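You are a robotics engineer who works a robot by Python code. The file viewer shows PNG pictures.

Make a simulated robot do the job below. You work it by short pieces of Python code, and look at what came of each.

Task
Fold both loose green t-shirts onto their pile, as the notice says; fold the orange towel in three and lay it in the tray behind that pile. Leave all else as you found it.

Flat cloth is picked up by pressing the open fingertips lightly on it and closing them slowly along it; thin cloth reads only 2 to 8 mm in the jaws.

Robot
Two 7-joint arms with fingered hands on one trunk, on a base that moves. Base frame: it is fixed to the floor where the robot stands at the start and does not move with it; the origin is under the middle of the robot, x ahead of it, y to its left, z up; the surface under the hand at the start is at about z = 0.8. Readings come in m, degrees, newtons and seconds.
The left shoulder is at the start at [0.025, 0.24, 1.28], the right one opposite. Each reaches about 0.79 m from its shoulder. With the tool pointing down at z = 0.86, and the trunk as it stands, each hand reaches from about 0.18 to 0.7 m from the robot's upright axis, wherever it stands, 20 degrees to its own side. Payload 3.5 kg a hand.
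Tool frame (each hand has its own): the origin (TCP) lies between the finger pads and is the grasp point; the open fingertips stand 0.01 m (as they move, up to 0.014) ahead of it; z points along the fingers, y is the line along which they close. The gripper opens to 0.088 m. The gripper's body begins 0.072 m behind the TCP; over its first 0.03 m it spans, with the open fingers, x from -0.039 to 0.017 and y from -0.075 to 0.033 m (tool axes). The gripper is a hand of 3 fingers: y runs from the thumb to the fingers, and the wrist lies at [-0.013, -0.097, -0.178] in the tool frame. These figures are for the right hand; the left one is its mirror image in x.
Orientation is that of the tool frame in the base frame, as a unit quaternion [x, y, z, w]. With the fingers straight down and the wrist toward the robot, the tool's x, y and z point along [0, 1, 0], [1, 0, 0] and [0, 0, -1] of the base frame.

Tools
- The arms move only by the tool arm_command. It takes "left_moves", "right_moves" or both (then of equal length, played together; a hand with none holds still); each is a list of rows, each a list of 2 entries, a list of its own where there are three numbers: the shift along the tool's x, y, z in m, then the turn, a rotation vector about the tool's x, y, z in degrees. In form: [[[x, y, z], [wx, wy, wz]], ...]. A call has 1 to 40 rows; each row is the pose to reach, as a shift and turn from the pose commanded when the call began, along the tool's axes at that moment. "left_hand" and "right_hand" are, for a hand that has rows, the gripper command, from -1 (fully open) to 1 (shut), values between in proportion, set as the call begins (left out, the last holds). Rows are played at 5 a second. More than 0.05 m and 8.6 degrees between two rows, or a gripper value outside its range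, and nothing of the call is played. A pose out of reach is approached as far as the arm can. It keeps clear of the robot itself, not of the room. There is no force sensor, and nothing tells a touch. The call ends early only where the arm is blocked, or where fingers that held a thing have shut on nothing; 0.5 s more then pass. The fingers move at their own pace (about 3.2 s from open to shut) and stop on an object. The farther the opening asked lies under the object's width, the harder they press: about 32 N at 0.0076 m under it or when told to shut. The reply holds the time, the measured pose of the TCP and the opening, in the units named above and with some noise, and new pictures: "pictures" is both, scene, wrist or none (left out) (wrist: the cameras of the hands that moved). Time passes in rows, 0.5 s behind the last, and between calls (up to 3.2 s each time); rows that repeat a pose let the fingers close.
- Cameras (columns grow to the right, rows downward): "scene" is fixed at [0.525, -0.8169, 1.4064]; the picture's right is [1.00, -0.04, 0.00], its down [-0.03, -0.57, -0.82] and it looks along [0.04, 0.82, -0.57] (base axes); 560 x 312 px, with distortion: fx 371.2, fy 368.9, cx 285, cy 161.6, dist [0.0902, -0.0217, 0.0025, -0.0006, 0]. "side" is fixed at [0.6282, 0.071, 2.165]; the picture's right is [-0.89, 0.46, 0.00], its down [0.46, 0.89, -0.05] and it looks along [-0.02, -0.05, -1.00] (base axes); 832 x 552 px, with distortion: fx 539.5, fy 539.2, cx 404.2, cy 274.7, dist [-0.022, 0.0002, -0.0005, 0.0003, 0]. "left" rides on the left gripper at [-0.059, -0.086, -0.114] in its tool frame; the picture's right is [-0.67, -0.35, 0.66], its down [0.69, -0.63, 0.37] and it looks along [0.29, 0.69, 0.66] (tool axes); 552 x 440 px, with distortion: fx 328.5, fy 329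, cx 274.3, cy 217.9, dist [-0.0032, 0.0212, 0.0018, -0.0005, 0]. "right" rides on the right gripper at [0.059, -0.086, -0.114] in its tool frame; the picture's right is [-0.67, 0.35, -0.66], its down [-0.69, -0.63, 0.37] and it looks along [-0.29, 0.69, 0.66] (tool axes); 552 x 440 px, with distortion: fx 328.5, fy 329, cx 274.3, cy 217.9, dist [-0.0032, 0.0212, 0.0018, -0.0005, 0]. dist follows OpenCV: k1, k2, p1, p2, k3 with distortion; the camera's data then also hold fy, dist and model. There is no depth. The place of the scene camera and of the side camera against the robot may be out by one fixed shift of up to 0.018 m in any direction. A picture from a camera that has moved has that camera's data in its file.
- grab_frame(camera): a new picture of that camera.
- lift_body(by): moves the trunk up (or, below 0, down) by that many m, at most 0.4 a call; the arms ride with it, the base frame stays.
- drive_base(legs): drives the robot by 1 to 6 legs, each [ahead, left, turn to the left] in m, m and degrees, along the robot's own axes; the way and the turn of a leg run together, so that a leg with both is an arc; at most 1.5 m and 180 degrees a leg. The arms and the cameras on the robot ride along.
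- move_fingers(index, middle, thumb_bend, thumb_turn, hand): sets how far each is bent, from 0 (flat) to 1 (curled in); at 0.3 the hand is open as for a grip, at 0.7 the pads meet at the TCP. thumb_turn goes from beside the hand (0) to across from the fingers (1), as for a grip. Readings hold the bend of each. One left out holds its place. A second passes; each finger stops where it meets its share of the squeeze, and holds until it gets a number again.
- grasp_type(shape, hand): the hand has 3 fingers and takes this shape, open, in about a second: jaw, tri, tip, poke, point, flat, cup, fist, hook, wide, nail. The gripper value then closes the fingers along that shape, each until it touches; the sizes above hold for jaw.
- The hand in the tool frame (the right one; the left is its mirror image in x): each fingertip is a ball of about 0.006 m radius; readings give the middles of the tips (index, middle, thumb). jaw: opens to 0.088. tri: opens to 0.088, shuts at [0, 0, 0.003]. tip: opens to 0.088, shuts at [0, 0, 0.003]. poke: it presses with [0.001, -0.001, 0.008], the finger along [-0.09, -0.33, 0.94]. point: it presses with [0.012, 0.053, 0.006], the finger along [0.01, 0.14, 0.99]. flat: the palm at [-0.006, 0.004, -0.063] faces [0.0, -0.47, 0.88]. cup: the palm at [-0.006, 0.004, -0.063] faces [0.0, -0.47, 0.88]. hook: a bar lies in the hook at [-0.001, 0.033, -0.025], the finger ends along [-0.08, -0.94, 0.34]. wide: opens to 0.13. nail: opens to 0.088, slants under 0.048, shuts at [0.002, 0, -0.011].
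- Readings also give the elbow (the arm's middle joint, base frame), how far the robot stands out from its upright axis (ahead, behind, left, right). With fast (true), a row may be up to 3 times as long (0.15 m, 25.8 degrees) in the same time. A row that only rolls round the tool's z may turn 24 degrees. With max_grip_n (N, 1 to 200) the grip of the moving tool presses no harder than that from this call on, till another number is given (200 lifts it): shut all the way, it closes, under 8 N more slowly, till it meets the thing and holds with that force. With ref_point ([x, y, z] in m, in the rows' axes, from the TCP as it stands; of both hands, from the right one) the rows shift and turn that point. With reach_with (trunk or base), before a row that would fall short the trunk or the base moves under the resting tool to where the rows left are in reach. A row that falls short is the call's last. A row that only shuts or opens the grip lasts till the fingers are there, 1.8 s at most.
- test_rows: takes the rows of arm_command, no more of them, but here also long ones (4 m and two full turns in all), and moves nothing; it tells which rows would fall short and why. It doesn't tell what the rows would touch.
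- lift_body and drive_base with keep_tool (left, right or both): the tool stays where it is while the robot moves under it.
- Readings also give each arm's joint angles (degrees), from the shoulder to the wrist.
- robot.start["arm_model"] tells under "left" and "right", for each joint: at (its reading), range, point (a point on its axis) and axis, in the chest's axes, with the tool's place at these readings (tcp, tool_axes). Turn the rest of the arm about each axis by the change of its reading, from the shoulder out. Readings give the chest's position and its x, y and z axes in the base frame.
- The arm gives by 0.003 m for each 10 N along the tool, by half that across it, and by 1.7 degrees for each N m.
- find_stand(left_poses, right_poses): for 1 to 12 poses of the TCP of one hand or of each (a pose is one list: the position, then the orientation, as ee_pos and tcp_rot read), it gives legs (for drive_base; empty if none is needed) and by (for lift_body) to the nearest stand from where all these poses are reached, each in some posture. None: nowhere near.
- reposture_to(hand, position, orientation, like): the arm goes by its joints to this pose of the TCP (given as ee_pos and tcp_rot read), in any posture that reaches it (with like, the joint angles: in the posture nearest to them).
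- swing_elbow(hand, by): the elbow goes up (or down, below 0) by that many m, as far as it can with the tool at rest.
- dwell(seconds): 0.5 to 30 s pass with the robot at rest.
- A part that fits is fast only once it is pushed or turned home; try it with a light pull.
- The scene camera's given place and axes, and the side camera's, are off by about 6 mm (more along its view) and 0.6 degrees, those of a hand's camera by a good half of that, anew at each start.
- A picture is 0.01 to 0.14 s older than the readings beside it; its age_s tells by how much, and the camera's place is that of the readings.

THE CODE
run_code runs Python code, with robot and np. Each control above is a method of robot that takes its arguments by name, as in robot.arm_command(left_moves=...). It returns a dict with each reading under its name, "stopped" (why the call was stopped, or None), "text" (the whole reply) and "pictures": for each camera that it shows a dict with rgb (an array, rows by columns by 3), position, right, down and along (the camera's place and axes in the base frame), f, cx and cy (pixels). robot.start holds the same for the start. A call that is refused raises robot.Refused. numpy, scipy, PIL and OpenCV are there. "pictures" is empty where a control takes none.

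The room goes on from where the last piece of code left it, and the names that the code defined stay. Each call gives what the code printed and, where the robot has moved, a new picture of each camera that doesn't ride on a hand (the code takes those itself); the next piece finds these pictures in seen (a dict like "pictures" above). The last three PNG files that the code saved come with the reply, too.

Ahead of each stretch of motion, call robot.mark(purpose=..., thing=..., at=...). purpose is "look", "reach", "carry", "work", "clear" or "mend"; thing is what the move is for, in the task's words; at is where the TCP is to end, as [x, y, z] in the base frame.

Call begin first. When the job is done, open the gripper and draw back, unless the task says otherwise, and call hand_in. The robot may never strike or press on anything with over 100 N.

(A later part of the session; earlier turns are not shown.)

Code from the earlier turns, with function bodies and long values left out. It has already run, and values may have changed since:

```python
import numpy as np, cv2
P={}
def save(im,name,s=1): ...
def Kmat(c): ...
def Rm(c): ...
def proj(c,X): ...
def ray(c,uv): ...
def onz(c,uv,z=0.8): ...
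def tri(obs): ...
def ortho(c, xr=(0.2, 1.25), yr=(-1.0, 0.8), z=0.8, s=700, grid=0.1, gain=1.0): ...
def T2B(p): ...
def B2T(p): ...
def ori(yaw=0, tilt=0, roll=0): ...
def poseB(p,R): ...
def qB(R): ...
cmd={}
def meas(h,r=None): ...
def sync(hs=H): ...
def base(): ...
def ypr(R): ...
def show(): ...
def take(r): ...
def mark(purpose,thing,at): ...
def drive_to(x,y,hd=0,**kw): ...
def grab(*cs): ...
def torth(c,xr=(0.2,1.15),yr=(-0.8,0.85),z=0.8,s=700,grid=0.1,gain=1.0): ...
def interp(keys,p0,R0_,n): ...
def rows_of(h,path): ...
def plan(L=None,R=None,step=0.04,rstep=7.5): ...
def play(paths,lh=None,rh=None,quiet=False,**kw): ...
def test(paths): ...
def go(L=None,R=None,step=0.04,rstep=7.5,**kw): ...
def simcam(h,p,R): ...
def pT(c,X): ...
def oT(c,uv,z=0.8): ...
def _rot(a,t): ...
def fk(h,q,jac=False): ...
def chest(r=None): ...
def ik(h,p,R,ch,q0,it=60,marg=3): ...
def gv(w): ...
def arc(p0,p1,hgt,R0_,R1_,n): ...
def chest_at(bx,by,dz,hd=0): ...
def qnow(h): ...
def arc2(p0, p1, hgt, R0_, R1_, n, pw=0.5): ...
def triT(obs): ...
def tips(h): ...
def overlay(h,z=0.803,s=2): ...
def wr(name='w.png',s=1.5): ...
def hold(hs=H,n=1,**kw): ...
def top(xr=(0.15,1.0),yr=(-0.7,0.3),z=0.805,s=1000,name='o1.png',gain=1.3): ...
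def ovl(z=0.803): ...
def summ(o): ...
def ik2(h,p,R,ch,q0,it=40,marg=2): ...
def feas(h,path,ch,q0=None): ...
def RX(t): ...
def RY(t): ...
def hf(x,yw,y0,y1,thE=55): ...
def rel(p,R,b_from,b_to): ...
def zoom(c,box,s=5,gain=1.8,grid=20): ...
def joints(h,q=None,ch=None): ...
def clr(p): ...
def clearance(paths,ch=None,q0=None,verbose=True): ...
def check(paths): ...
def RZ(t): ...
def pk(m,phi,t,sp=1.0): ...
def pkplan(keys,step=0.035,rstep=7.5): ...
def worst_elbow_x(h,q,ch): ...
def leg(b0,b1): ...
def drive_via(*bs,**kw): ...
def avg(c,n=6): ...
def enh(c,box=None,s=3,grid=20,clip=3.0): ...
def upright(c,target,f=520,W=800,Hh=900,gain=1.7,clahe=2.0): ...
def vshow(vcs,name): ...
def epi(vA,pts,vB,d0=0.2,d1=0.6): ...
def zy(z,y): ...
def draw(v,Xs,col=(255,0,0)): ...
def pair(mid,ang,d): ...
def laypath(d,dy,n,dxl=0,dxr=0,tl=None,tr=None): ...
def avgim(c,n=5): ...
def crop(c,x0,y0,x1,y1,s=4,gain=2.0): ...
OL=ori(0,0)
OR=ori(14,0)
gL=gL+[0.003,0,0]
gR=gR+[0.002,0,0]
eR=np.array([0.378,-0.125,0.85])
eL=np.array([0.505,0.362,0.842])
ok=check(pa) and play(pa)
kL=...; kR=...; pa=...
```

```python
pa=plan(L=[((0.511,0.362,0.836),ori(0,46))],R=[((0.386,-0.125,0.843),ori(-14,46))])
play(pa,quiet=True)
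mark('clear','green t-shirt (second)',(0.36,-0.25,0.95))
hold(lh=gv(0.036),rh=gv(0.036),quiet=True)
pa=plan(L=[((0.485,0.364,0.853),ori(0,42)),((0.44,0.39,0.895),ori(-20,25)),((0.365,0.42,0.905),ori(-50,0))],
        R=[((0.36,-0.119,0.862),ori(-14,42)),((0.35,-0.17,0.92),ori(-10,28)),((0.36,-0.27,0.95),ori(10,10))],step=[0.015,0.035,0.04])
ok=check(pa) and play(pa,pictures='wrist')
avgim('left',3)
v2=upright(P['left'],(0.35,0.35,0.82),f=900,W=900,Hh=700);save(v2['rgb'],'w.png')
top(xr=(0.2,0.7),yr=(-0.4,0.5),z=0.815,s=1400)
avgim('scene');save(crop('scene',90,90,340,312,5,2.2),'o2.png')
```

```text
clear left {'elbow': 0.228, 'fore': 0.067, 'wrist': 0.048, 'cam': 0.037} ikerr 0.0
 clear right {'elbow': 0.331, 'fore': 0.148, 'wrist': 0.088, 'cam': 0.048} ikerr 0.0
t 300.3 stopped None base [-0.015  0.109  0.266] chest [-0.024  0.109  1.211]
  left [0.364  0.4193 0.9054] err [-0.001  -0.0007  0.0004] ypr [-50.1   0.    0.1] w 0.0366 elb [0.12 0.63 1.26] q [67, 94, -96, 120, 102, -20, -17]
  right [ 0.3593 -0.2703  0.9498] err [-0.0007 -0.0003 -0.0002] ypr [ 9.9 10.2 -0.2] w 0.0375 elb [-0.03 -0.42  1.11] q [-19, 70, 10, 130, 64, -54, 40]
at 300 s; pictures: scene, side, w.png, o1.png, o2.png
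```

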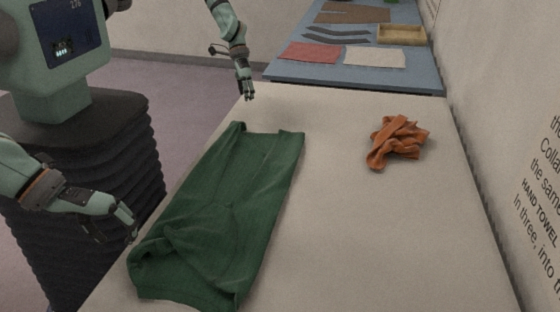

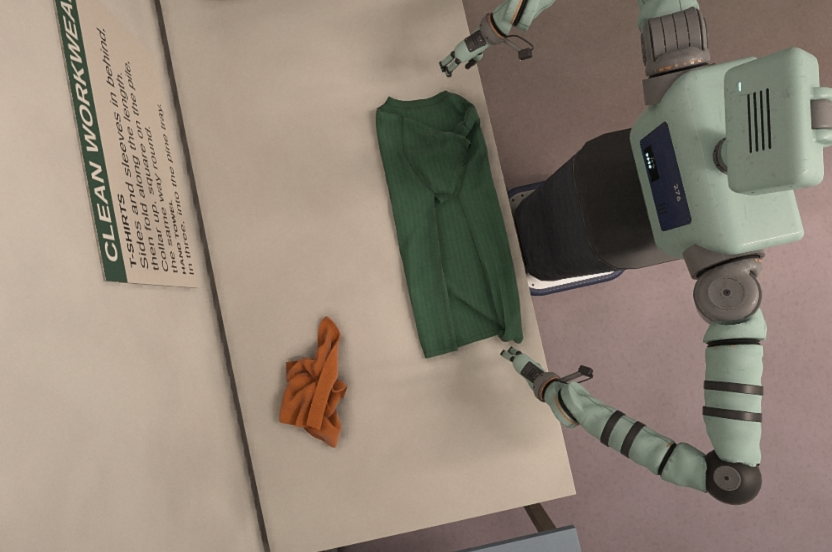

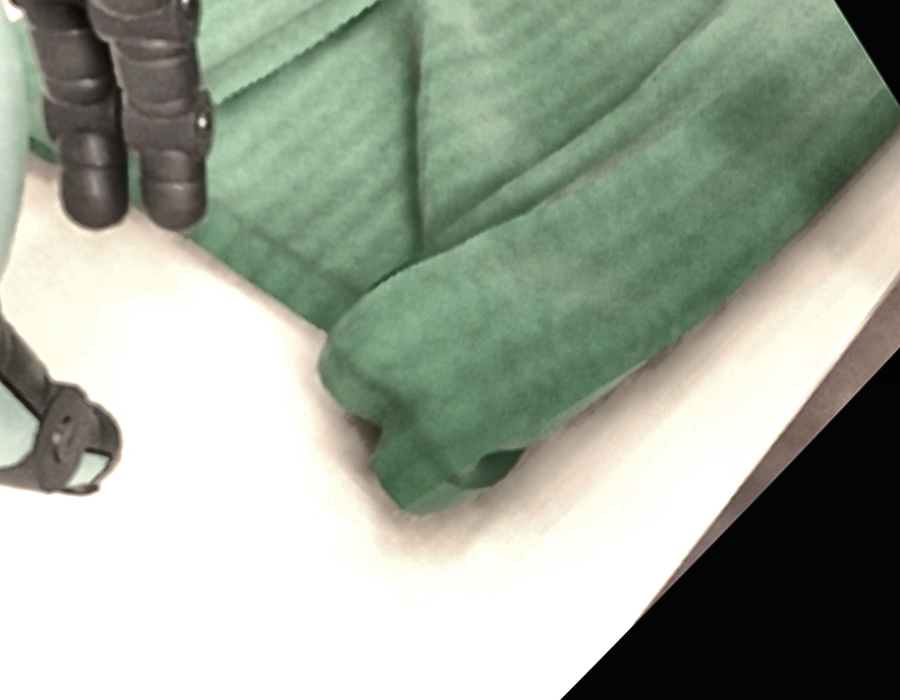

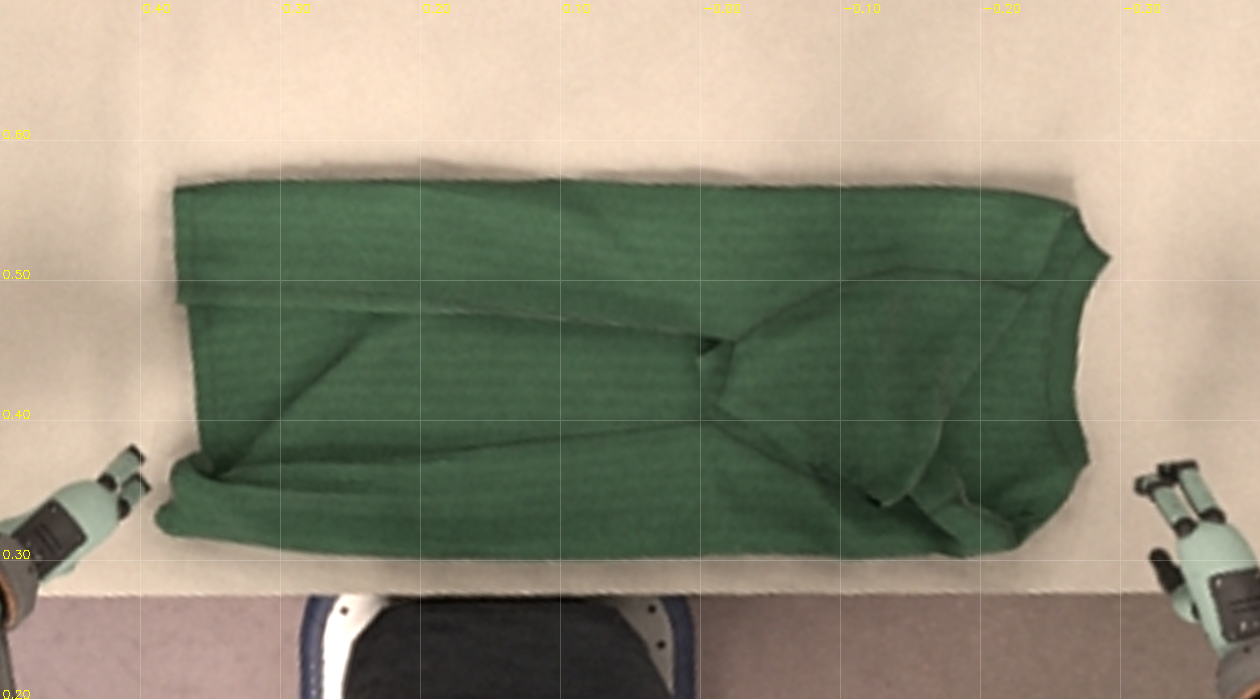

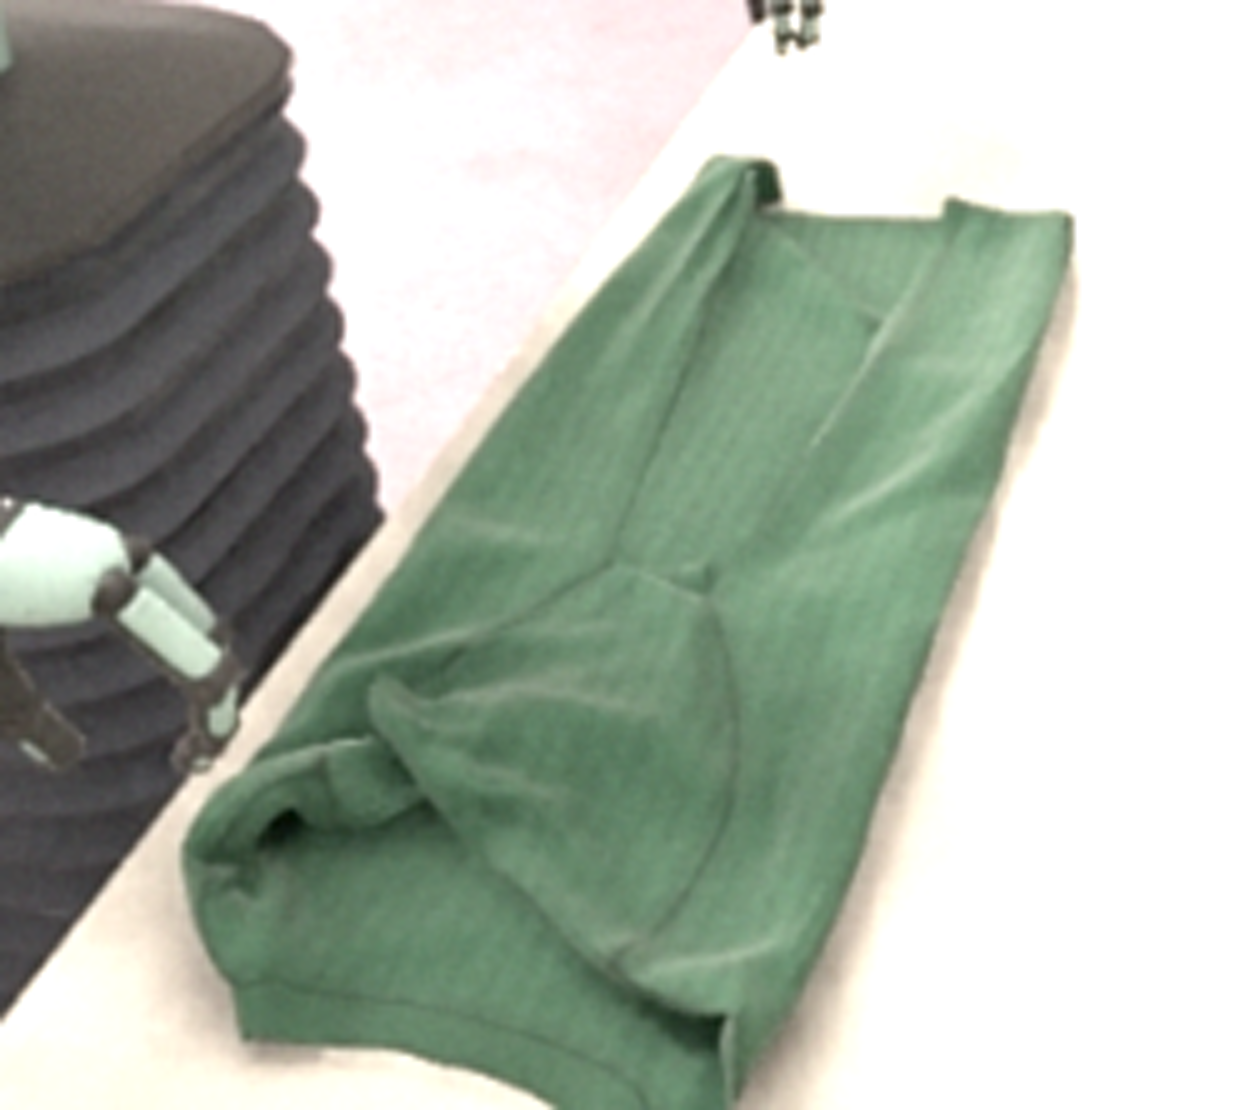

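```python
gN=np.array([0.336,-0.228,0.81]); gF=np.array([0.548,-0.250,0.81])
ON=ori(60,0); OF=ori(-65,0)
def margin(h,q):
    rg=np.array(robot.start['arm_model'][h]['range']); return float(np.min(np.minimum(q-rg[:,0],rg[:,1]-q)))
print(np.array(robot.start['arm_model']['left']['range']).round())
for hd in(-22,-30):
  for bx in(0.0,0.04):
    for by in(-0.2,-0.13,-0.06):
        ch=chest_at(bx,by,-0.07,hd); s=''
        for h,g,O in(('left',gF,OF),('right',gN,ON)):
            up=(g+[0,0.10,0.25],RX(-25)@O)
            dn=(g+[0,0.57-0.33,0.055],RX(-50)@O)
            path=[(g+[0,0,0.1],O),(g,O)]+interp([up,dn],g,O,[3,3])
            o=feas(h,path,ch); s+=' | '+h[0]+' '+summ(o)+' m%d'%min(margin(h,q) for e,q,el in o)+' elz%.2f'%min(el[2] for e,q,el in o)
        print(hd,bx,by,s)
```

```text
[[ -66.  170.]
 [ -23.  147.]
 [-147.  147.]
 [   2.  144.]
 [-164.  164.]
 [-164.  164.]
 [-172.  172.]]
-22 0.0 -0.2  | l  95  83  97 105 108 102  88  65 m23 elz0.96 | r 109  97 103 100  90  72 x54 x99 m2 elz0.93
-22 0.0 -0.13  | l  87  74  91 101 107 103  92  73 m30 elz0.95 | r 113 101 109 109 102  89  67 x99 m2 elz0.93
-22 0.0 -0.06  | l  74  60  82  95 103 102  93  76 m33 elz0.94 | r 114 102 113 116 111 101  84 x23 m2 elz0.93
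-22 0.04 -0.2  | l 105  93 106 114 118 111  97  76 m23 elz0.95 | r 118 106 111 108  98  81 x53 x99 m2 elz0.92
-22 0.04 -0.13  | l  96  84 100 111 117 113 102  83 m26 elz0.94 | r 122 109 118 118 111  97  76 x90 m2 elz0.92
-22 0.04 -0.06  | l  84  72  91 104 112 111 103  86 m31 elz0.93 | r 122 110 121 125 120 110  93 x15 m2 elz0.92
-30 0.0 -0.2  | l 103  92 104 111 114 107  93  70 m20 elz0.95 | r 102  90  96  94  84  66 x99 x99 m2 elz0.95
-30 0.0 -0.13  | l  96  84  99 109 114 109  98  78 m28 elz0.94 | r 105  94 102 103  96  83 x28 x95 m2 elz0.94
-30 0.0 -0.06  | l  85  72  91 103 111 109 100  83 m32 elz0.93 | r 106  94 105 108 104  95  78 x54 m2 elz0.94
-30 0.04 -0.2  | l 112 101 113 121 123 116 101  79 m20 elz0.95 | r 111 100 105 103  93  76 x90 x99 m2 elz0.93
-30 0.04 -0.13  | l 105  93 108 118 123 118 106  87 m20 elz0.94 | r 115 103 111 112 105  92 x18 x87 m2 elz0.92
-30 0.04 -0.06  | l  94  82 100 112 120 118 108  92 m23 elz0.93 | r 115 103 115 118 114 104  88 x44 m2 elz0.93
at 300 s; pictures: none, as the robot has not moved
```

```python
for hd,bx,by,D,yn in[(-30,0.04,-0.08,0.42,60),(-30,0.04,-0.06,0.42,60),(-30,0.04,-0.06,0.46,60),(-25,0.04,-0.06,0.42,60),(-25,0.04,-0.06,0.42,50),(-25,0.04,-0.04,0.42,55)]:
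        ch=chest_at(bx,by,-0.07,hd); s=''
        for h,g,O in(('left',gF,OF),('right',gN,ori(yn,0))):
            up=(g+[0,0.09,0.22],RX(-25)@O)
            dn=(g+[0,0.58-D,0.055],RX(-50)@O)
            path=[(g+[0,0,0.1],O),(g,O)]+interp([up,dn],g,O,[3,3])
            o=feas(h,path,ch); s+=' | '+h[0]+' '+summ(o)+' m%d'%min(margin(h,q) for e,q,el in o)+' elz%.2f'%min(el[2] for e,q,el in o)
        print(hd,bx,by,D,yn,s)
print('regrasp')
hF=np.array([0.545,0.352,0.81]);hN=np.array([0.342,0.352,0.81])
for hd,bx,by in[(-42,0.04,0.58),(-42,0.03,0.53),(-35,0.04,0.55),(-35,0.04,0.50),(-30,0.04,0.50),(-42,0.03,0.48),(-50,0.03,0.52)]:
    ch=chest_at(bx,by,-0.07,hd); s=''
    for h,g,O in(('left',hF,ori(-112,6)),('right',hN,ori(-55,6))):
        o=feas(h,[(g+[0,0,0.1],O),(g,O),(g+[0,0,0.2],O)],ch); s+=' | '+h[0]+' '+summ(o)+' m%d'%min(margin(h,q) for e,q,el in o)+' el'+str(o[1][2].round(2))
    print(hd,bx,by,s)
```

```text
-30 0.04 -0.08 0.42 60  | l  97  85 101 112 119 116 107  93 m24 elz0.92 | r 115 103 113 116 113 106  94  78 m4 elz0.93
-30 0.04 -0.06 0.42 60  | l  94  82  98 110 118 115 106  93 m25 elz0.92 | r 115 103 114 117 115 108  98  82 m7 elz0.93
-30 0.04 -0.06 0.46 60  | l  94  82  98 110 118 114 105  92 m25 elz0.92 | r 115 103 114 117 115 110 102  90 m15 elz0.93
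-25 0.04 -0.06 0.42 60  | l  88  76  93 105 113 110 102  89 m30 elz0.92 | r 120 107 118 122 119 112 101  86 m11 elz0.93
-25 0.04 -0.06 0.42 50  | l  88  76  93 105 113 110 102  89 m30 elz0.92 | r 123 111 121 124 121 114 103  87 m11 elz0.92
-25 0.04 -0.04 0.42 55  | l  84  71  90 103 112 109 102  89 m31 elz0.92 | r 121 109 120 124 122 116 105  90 m15 elz0.93
regrasp
-42 0.04 0.58  | l  83  70  90 m46 el[0.43 0.68 0.98] | r 109  98 115 m2 el[0.01 0.31 0.93]
-42 0.03 0.53  | l  89  76  95 m48 el[0.41 0.67 0.97] | r 104  92 x10 m2 el[0.03 0.29 0.93]
-35 0.04 0.55  | l  80  66  87 m43 el[0.41 0.67 0.99] | r 113 101 x04 m2 el[0.02 0.3  0.92]
-35 0.04 0.5  | l  88  75  94 m47 el[0.4  0.66 0.97] | r 108  96 x18 m2 el[0.03 0.28 0.92]
-30 0.04 0.5  | l  82  68  88 m43 el[0.4  0.66 0.98] | r 111  99 x17 m2 el[0.04 0.28 0.92]
-42 0.03 0.48  | l  95  83 101 m42 el[0.4  0.66 0.97] | r  99  87 x25 m2 el[0.04 0.27 0.94]
-50 0.03 0.52  | l  98  86 104 m39 el[0.42 0.68 0.97] | r  98  86 x13 m2 el[0.02 0.28 0.95]
at 300 s; pictures: none, as the robot has not moved
```

```python
gN=np.array([0.338,-0.226,0.81]); gF=np.array([0.545,-0.252,0.81]); ON=ori(58,0); OF=ori(-65,0)
mark('reach','green t-shirt (second)',gF)
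r=drive_to(0.04,-0.05,-27); print(r['stopped']); show()
pa=plan(L=[(gF+[0,0.02,0.09],ori(-68,0)),(gF+[0,0,0.06],OF)],R=[(gN+[-0.02,-0.05,0.11],ori(45,2)),(gN+[0,0,0.06],ON)])
ok=check(pa) and play(pa,lh=gv(0.044),rh=gv(0.05),pictures='wrist')
ovl(0.806); wr('o2.png')
```

```text
None
t 302.7 stopped None base [  0.036  -0.049 -28.234] chest [ 0.03  -0.049  1.211]
  left [0.5188 0.0412 0.9055] err [0. 0. 0.] ypr [-78.4  -0.    0.1] w 0.0366 elb [0.41 0.34 1.26] q [67, 94, -96, 120, 102, -20, -17]
  right [ 0.1883 -0.5642  0.9489] err [0. 0. 0.] ypr [-18.3  10.1   0.3] w 0.0375 elb [-0.22 -0.51  1.12] q [-20, 70, 10, 129, 65, -54, 40]
 clear left {'elbow': 0.28, 'fore': 0.222, 'wrist': 0.196, 'cam': 0.158} ikerr 0.0
 clear right {'elbow': 0.247, 'fore': 0.194, 'wrist': 0.196, 'cam': 0.162} ikerr 0.0
t 305.4 stopped None base [  0.036  -0.049 -28.234] chest [ 0.033 -0.049  1.211]
  left [ 0.5463 -0.2511  0.8701] err [0.0013 0.0009 0.0001] ypr [-65.2  -0.   -0.3] w 0.0428 elb [0.49 0.11 1.15] q [74, 42, -86, 87, 66, -44, 52]
  right [ 0.3383 -0.2255  0.8694] err [ 0.0003  0.0005 -0.0006] ypr [58.  -0.3  0. ] w 0.0487 elb [ 0.07 -0.49  1.01] q [40, 35, -53, 114, 82, -78, 4]
at 305 s; pictures: scene, side, w.png, o2.png
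```

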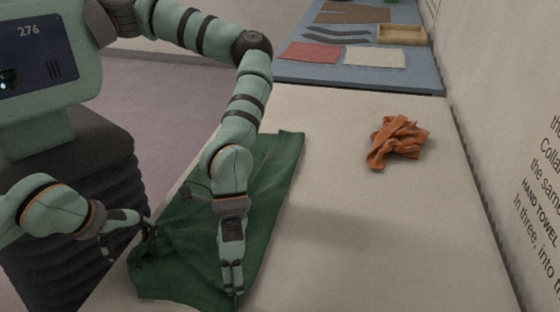

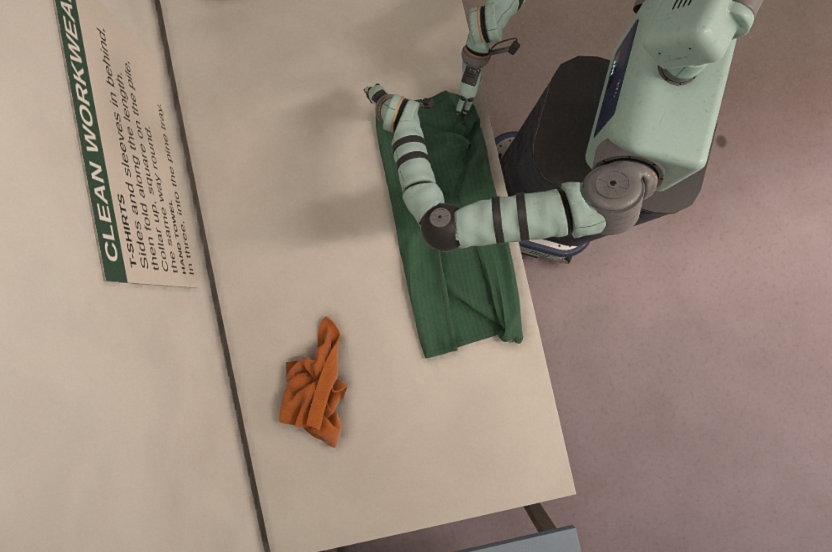

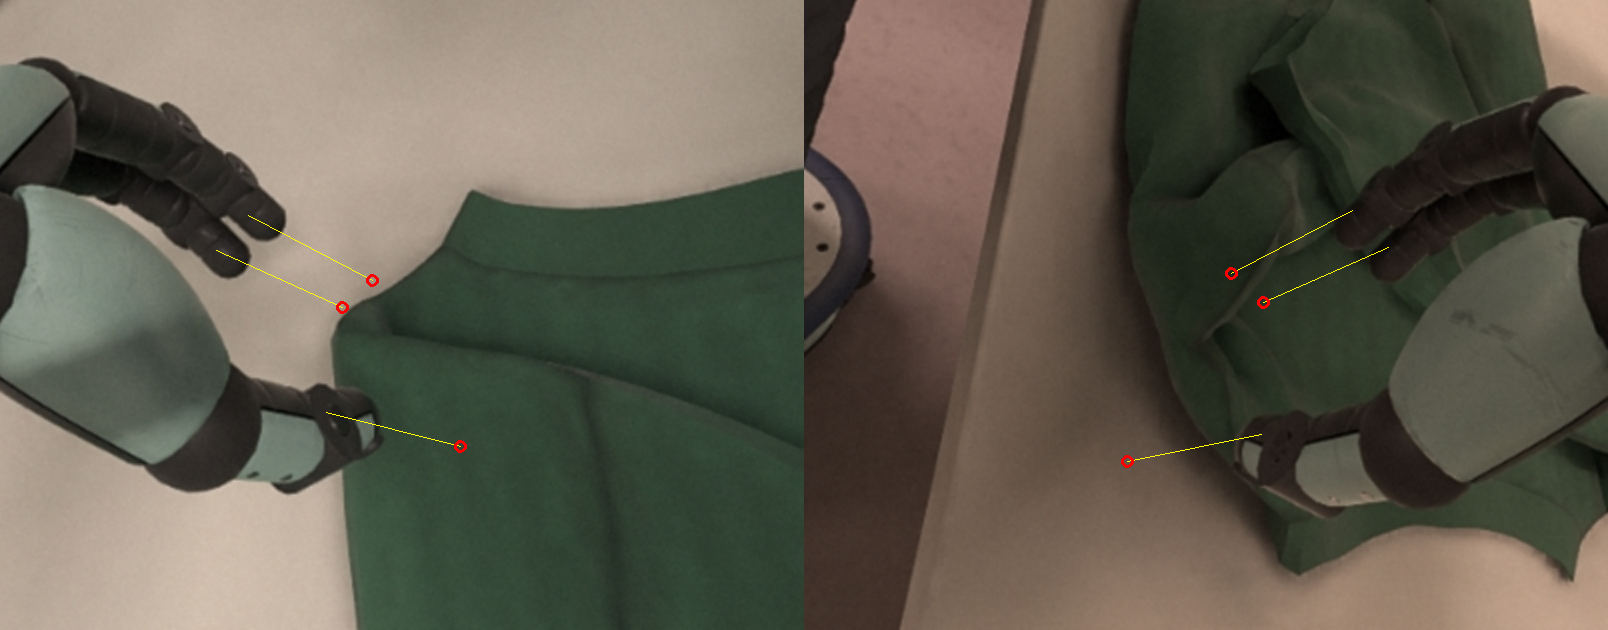

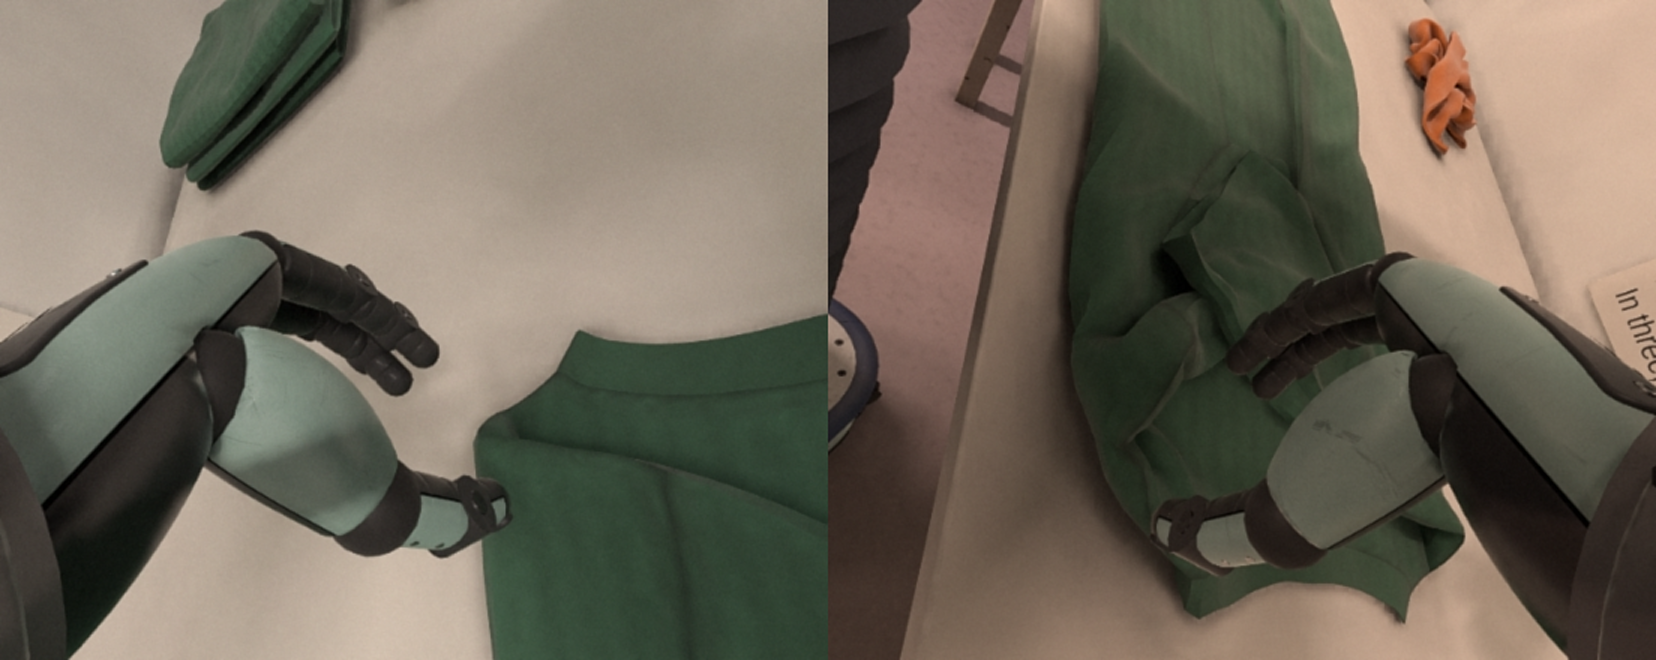

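```python
gF=gF+[0.0,-0.004,-0.0005]; gN=gN+[0.004,0.006,-0.0005]
pa=plan(L=[(gF+[0,0,0.01],OF),(gF,OF)],R=[(gN+[0,0,0.01],ON),(gN,ON)],step=[0.017,0.005])
ok=play(pa)
hold(lh=1,rh=1)
mark('work','green t-shirt (second)',gF+[0,0.585,0.055])
pa=plan(L=[(gF+[0,0.006,0.04],RX(-4)@OF)],R=[(gN+[0,0.006,0.04],RX(-4)@ON)],step=0.015)
play(pa,pictures='wrist'); wr()
```

```text
t 307.0 stopped None base [  0.036  -0.049 -28.234] chest [ 0.031 -0.049  1.211]
  left [ 0.5452 -0.2558  0.8128] err [0.0002 0.0002 0.0033] ypr [-65.1  -0.   -0.2] w 0.0431 elb [0.48 0.09 1.12] q [69, 36, -88, 78, 61, -37, 50]
  right [ 0.3412 -0.2193  0.8113] err [-0.0008  0.0007  0.0018] ypr [57.9  0.2 -0.2] w 0.0487 elb [ 0.06 -0.46  0.99] q [35, 31, -55, 105, 76, -71, -5]
t 310.2 stopped None base [  0.036  -0.049 -28.234] chest [ 0.031 -0.048  1.211]
  left [ 0.5452 -0.2554  0.8123] err [0.0002 0.0006 0.0028] ypr [-65.1  -0.   -0.3] w 0.0 elb [0.48 0.09 1.12] q [69, 36, -88, 78, 61, -37, 50]
  right [ 0.3427 -0.2184  0.8115] err [0.0007 0.0016 0.002 ] ypr [57.9 -0.  -0.3] w 0.0 elb [ 0.06 -0.46  0.99] q [35, 31, -55, 105, 76, -71, -5]
t 311.4 stopped None base [  0.036  -0.049 -28.234] chest [ 0.033 -0.049  1.211]
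  left [ 0.5462 -0.2495  0.8499] err [0.0012 0.0005 0.0004] ypr [-65.    3.8  -1.7] w 0.0 elb [0.48 0.12 1.13] q [69, 42, -84, 87, 58, -38, 53]
  right [ 0.3427 -0.2131  0.8493] err [ 0.0007  0.0009 -0.0002] ypr [58.  -3.6 -2.2] w 0.0 elb [ 0.08 -0.47  1.01] q [41, 31, -56, 111, 76, -79, 7]
at 312 s; pictures: scene, side, w.png
```

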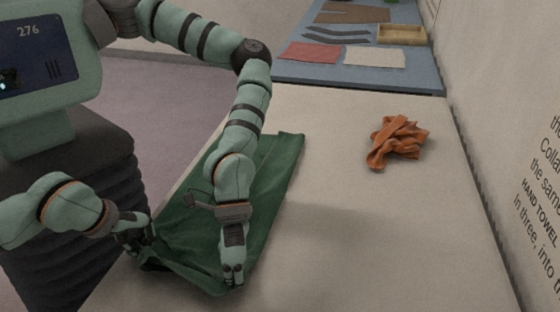

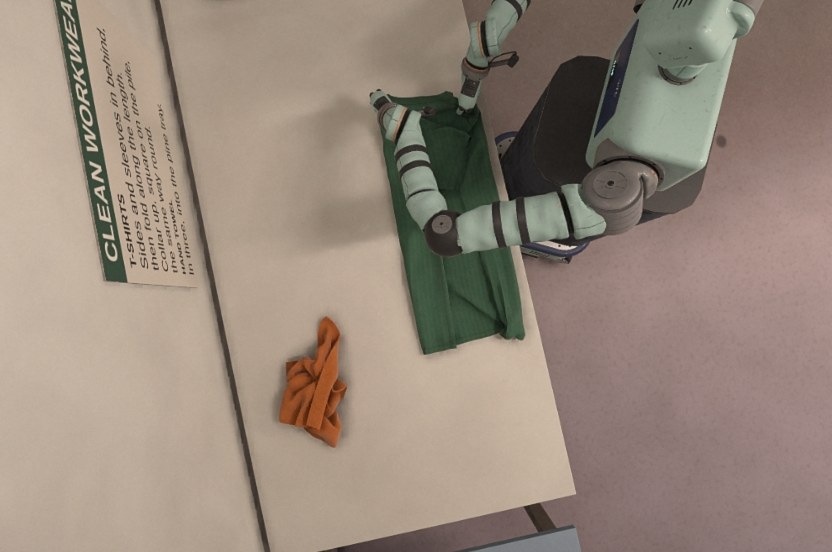

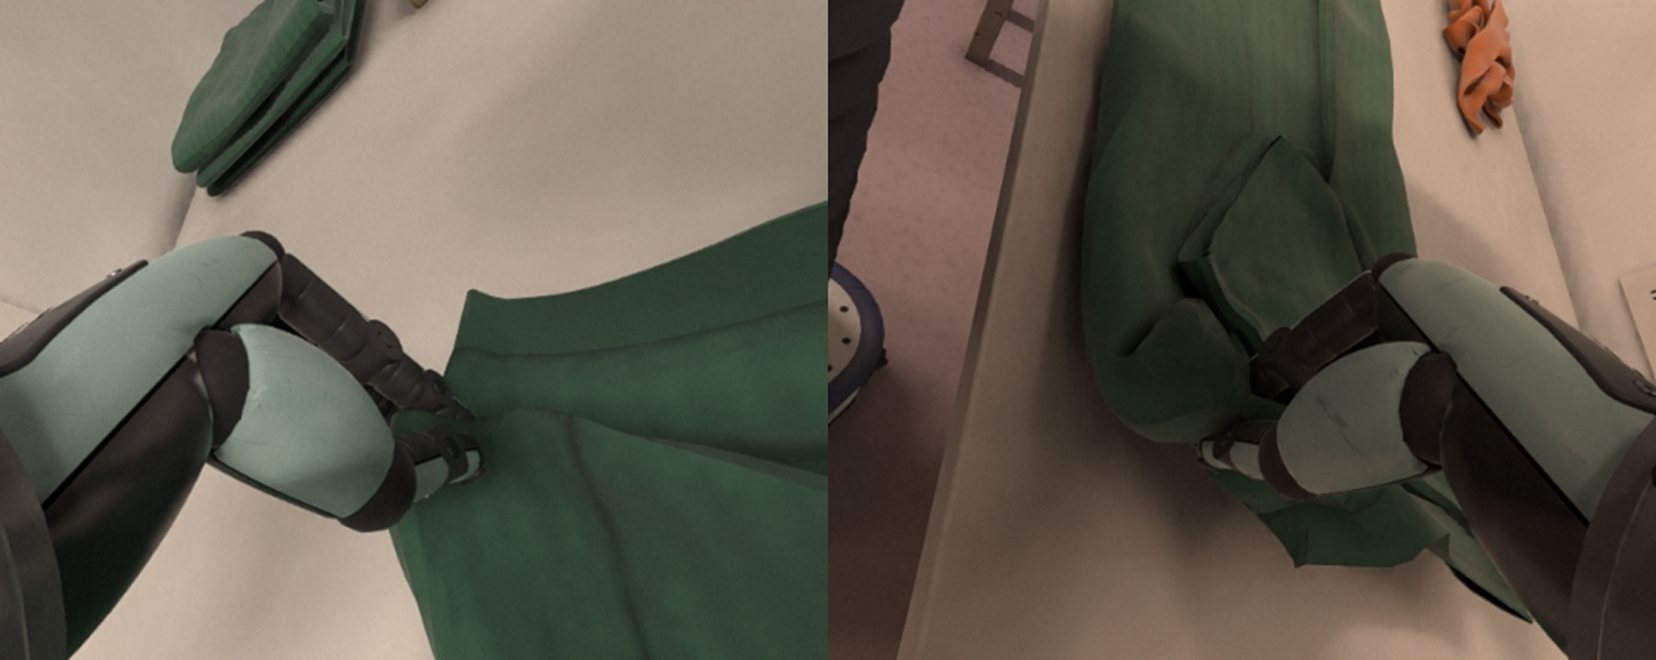

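```python
pa=plan(L=[((0.545,-0.215,0.94),RX(-13)@OF),((0.545,-0.15,1.025),RX(-25)@OF)],R=[((0.342,-0.19,0.925),RX(-13)@ON),((0.342,-0.15,0.992),RX(-25)@ON)],step=0.03)
ok=check(pa) and play(pa)
if ok:
    b=base(); r=drive_to(b[0],b[1]+0.365,b[2]); print(r['stopped']); show()
top(xr=(0.15,0.8),yr=(-0.3,0.6),z=0.81,s=1200)
avgim('scene');save(crop('scene',90,30,360,270,4.5,2.2),'o2.png'); grab('left','right'); wr()
```

```text
clear left {'elbow': 0.294, 'fore': 0.219, 'wrist': 0.187, 'cam': 0.154} ikerr 0.0
 clear right {'elbow': 0.231, 'fore': 0.201, 'wrist': 0.203, 'cam': 0.163} ikerr 0.0
t 315.3 stopped None base [  0.036  -0.049 -28.234] chest [ 0.033 -0.048  1.211]
  left [ 0.5456 -0.1484  1.0249] err [ 0.0006  0.0016 -0.0001] ypr [-67.2  22.5 -10.4] w 0.0 elb [0.46 0.28 1.22] q [67, 78, -74, 118, 57, -21, 54]
  right [ 0.3424 -0.1486  0.992 ] err [ 0.0004  0.0014 -0.    ] ypr [ 60.4 -21.1 -12.7] w 0.0 elb [ 0.22 -0.43  1.13] q [75, 20, -65, 118, 97, -113, 53]
None
t 318.2 stopped None base [  0.035   0.313 -29.234] chest [0.032 0.316 1.211]
  left [0.5424 0.2049 1.0249] err [0. 0. 0.] ypr [-68.2  22.5 -10.4] w 0.0 elb [0.46 0.64 1.22] q [67, 78, -74, 118, 57, -21, 54]
  right [0.339  0.2085 0.9919] err [0. 0. 0.] ypr [ 59.4 -21.1 -13. ] w 0.0 elb [ 0.22 -0.07  1.13] q [75, 20, -65, 118, 97, -113, 53]
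at 318 s; pictures: scene, side, o1.png, o2.png, w.png
```

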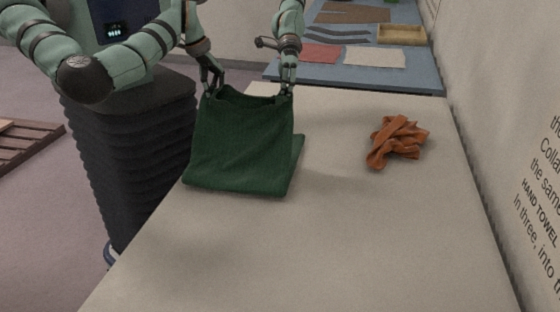

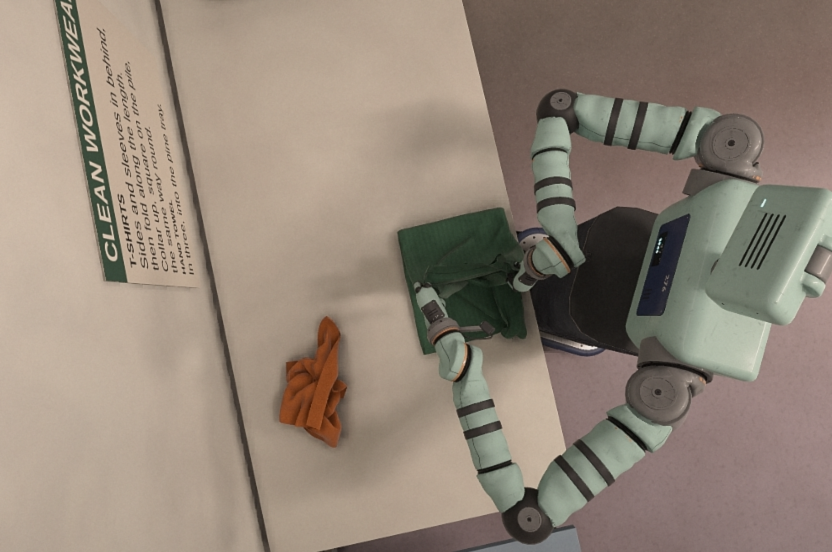

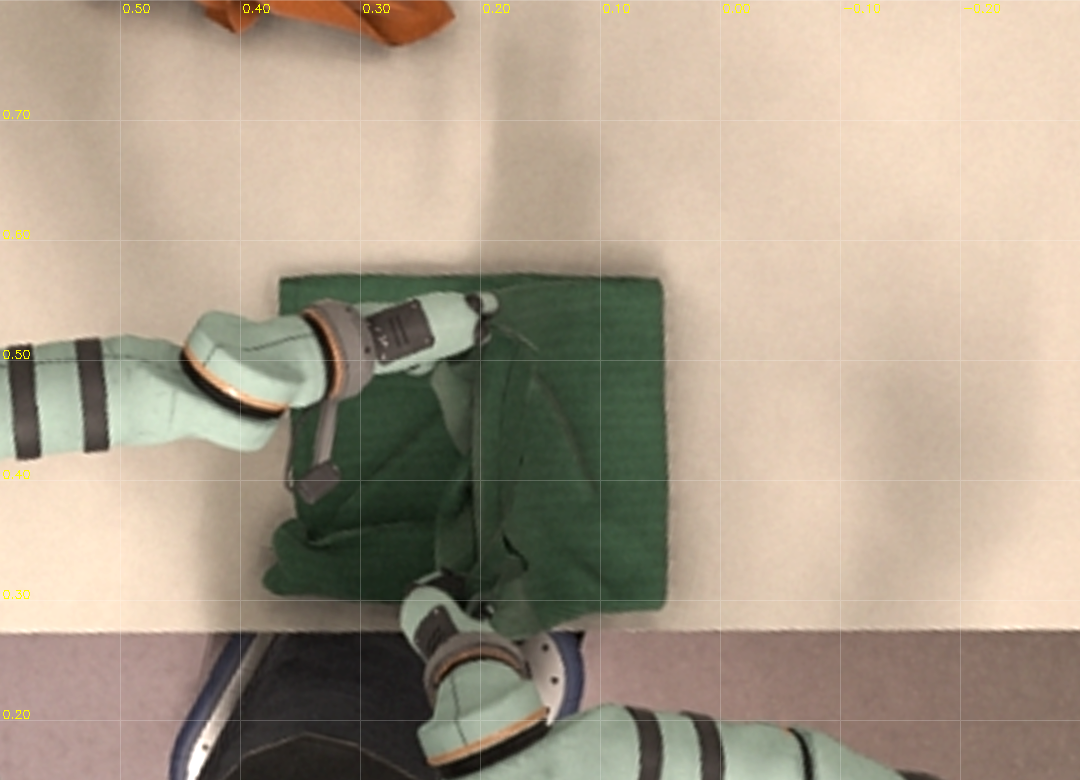

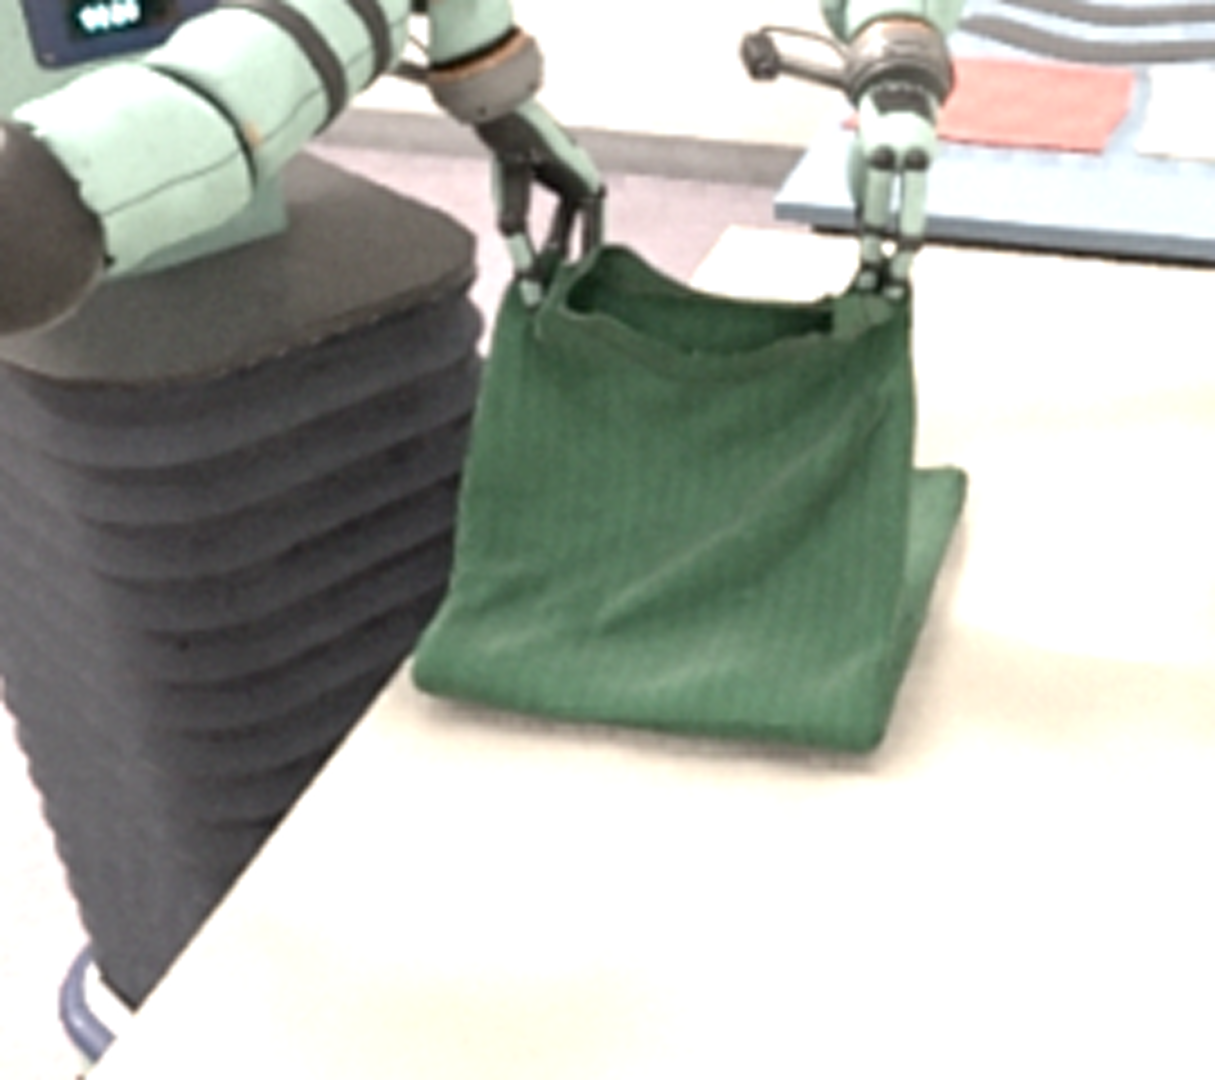

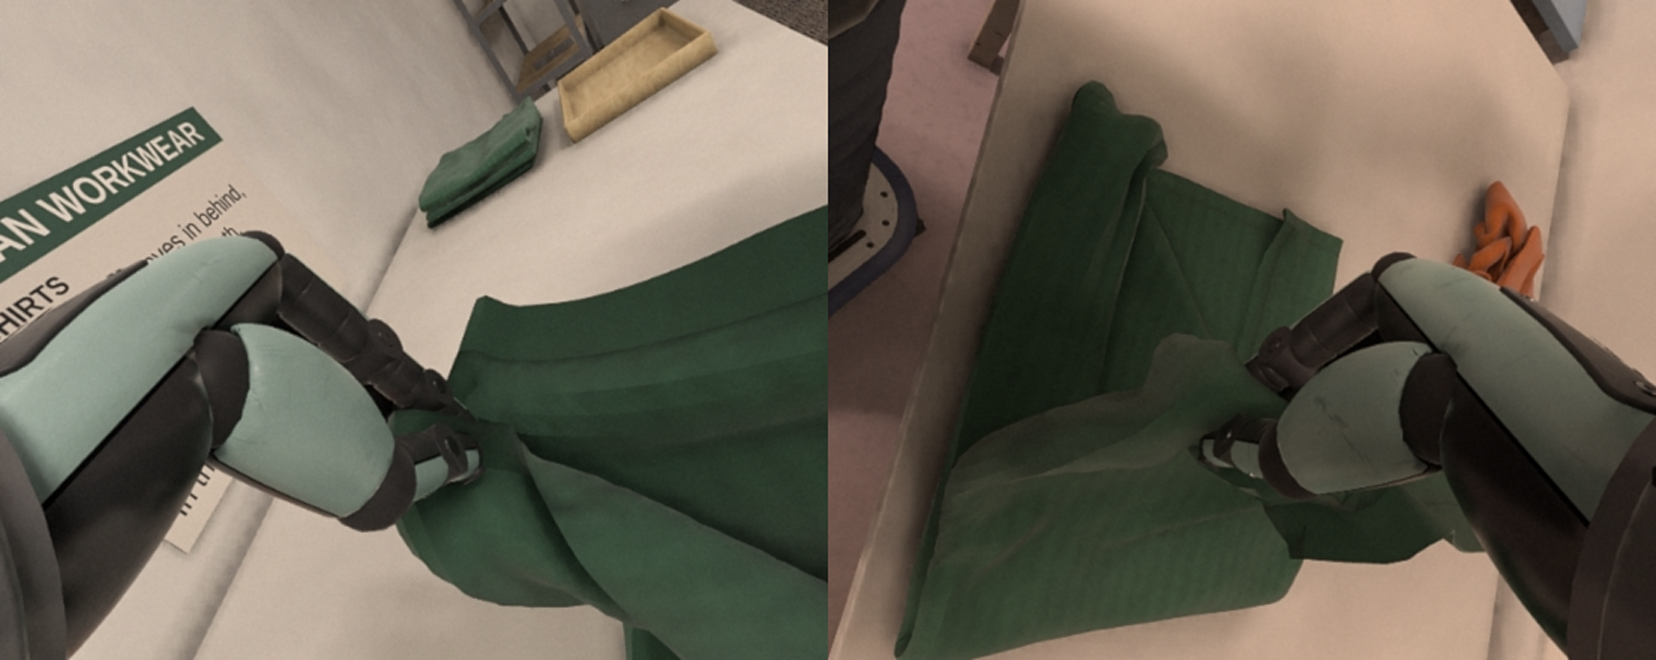

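```python
pa=plan(L=[((0.546,0.275,0.955),RX(-38)@OF),((0.546,0.327,0.865),RX(-50)@OF)],R=[((0.341,0.255,0.94),RX(-38)@ON),((0.342,0.296,0.868),RX(-50)@ON)],step=0.025)
ok=check(pa) and play(pa,pictures='wrist'); wr()
top(xr=(0.15,0.8),yr=(-0.3,0.6),z=0.82,s=1200)
avgim('scene');save(crop('scene',130,50,360,230,5.5,2.2),'o2.png')
```

```text
clear left {'elbow': 0.233, 'fore': 0.105, 'wrist': 0.056, 'cam': 0.072} ikerr 0.0
 clear right {'elbow': 0.248, 'fore': 0.216, 'wrist': 0.199, 'cam': 0.15} ikerr 0.0
t 321.2 stopped None base [  0.035   0.313 -29.234] chest [0.031 0.317 1.211]
  left [0.5472 0.3263 0.8652] err [ 0.0012 -0.0007  0.0002] ypr [-73.5  44.2 -18.9] w 0.0 elb [0.37 0.7  1.08] q [17, 68, -51, 93, 19, 38, 35]
  right [0.3417 0.296  0.8682] err [-0.0003 -0.      0.0002] ypr [ 68.2 -40.8 -23.7] w 0.0 elb [0.25 0.1  1.11] q [80, -12, -90, 84, 89, -118, 59]
at 322 s; pictures: scene, side, w.png, o1.png, o2.png
```

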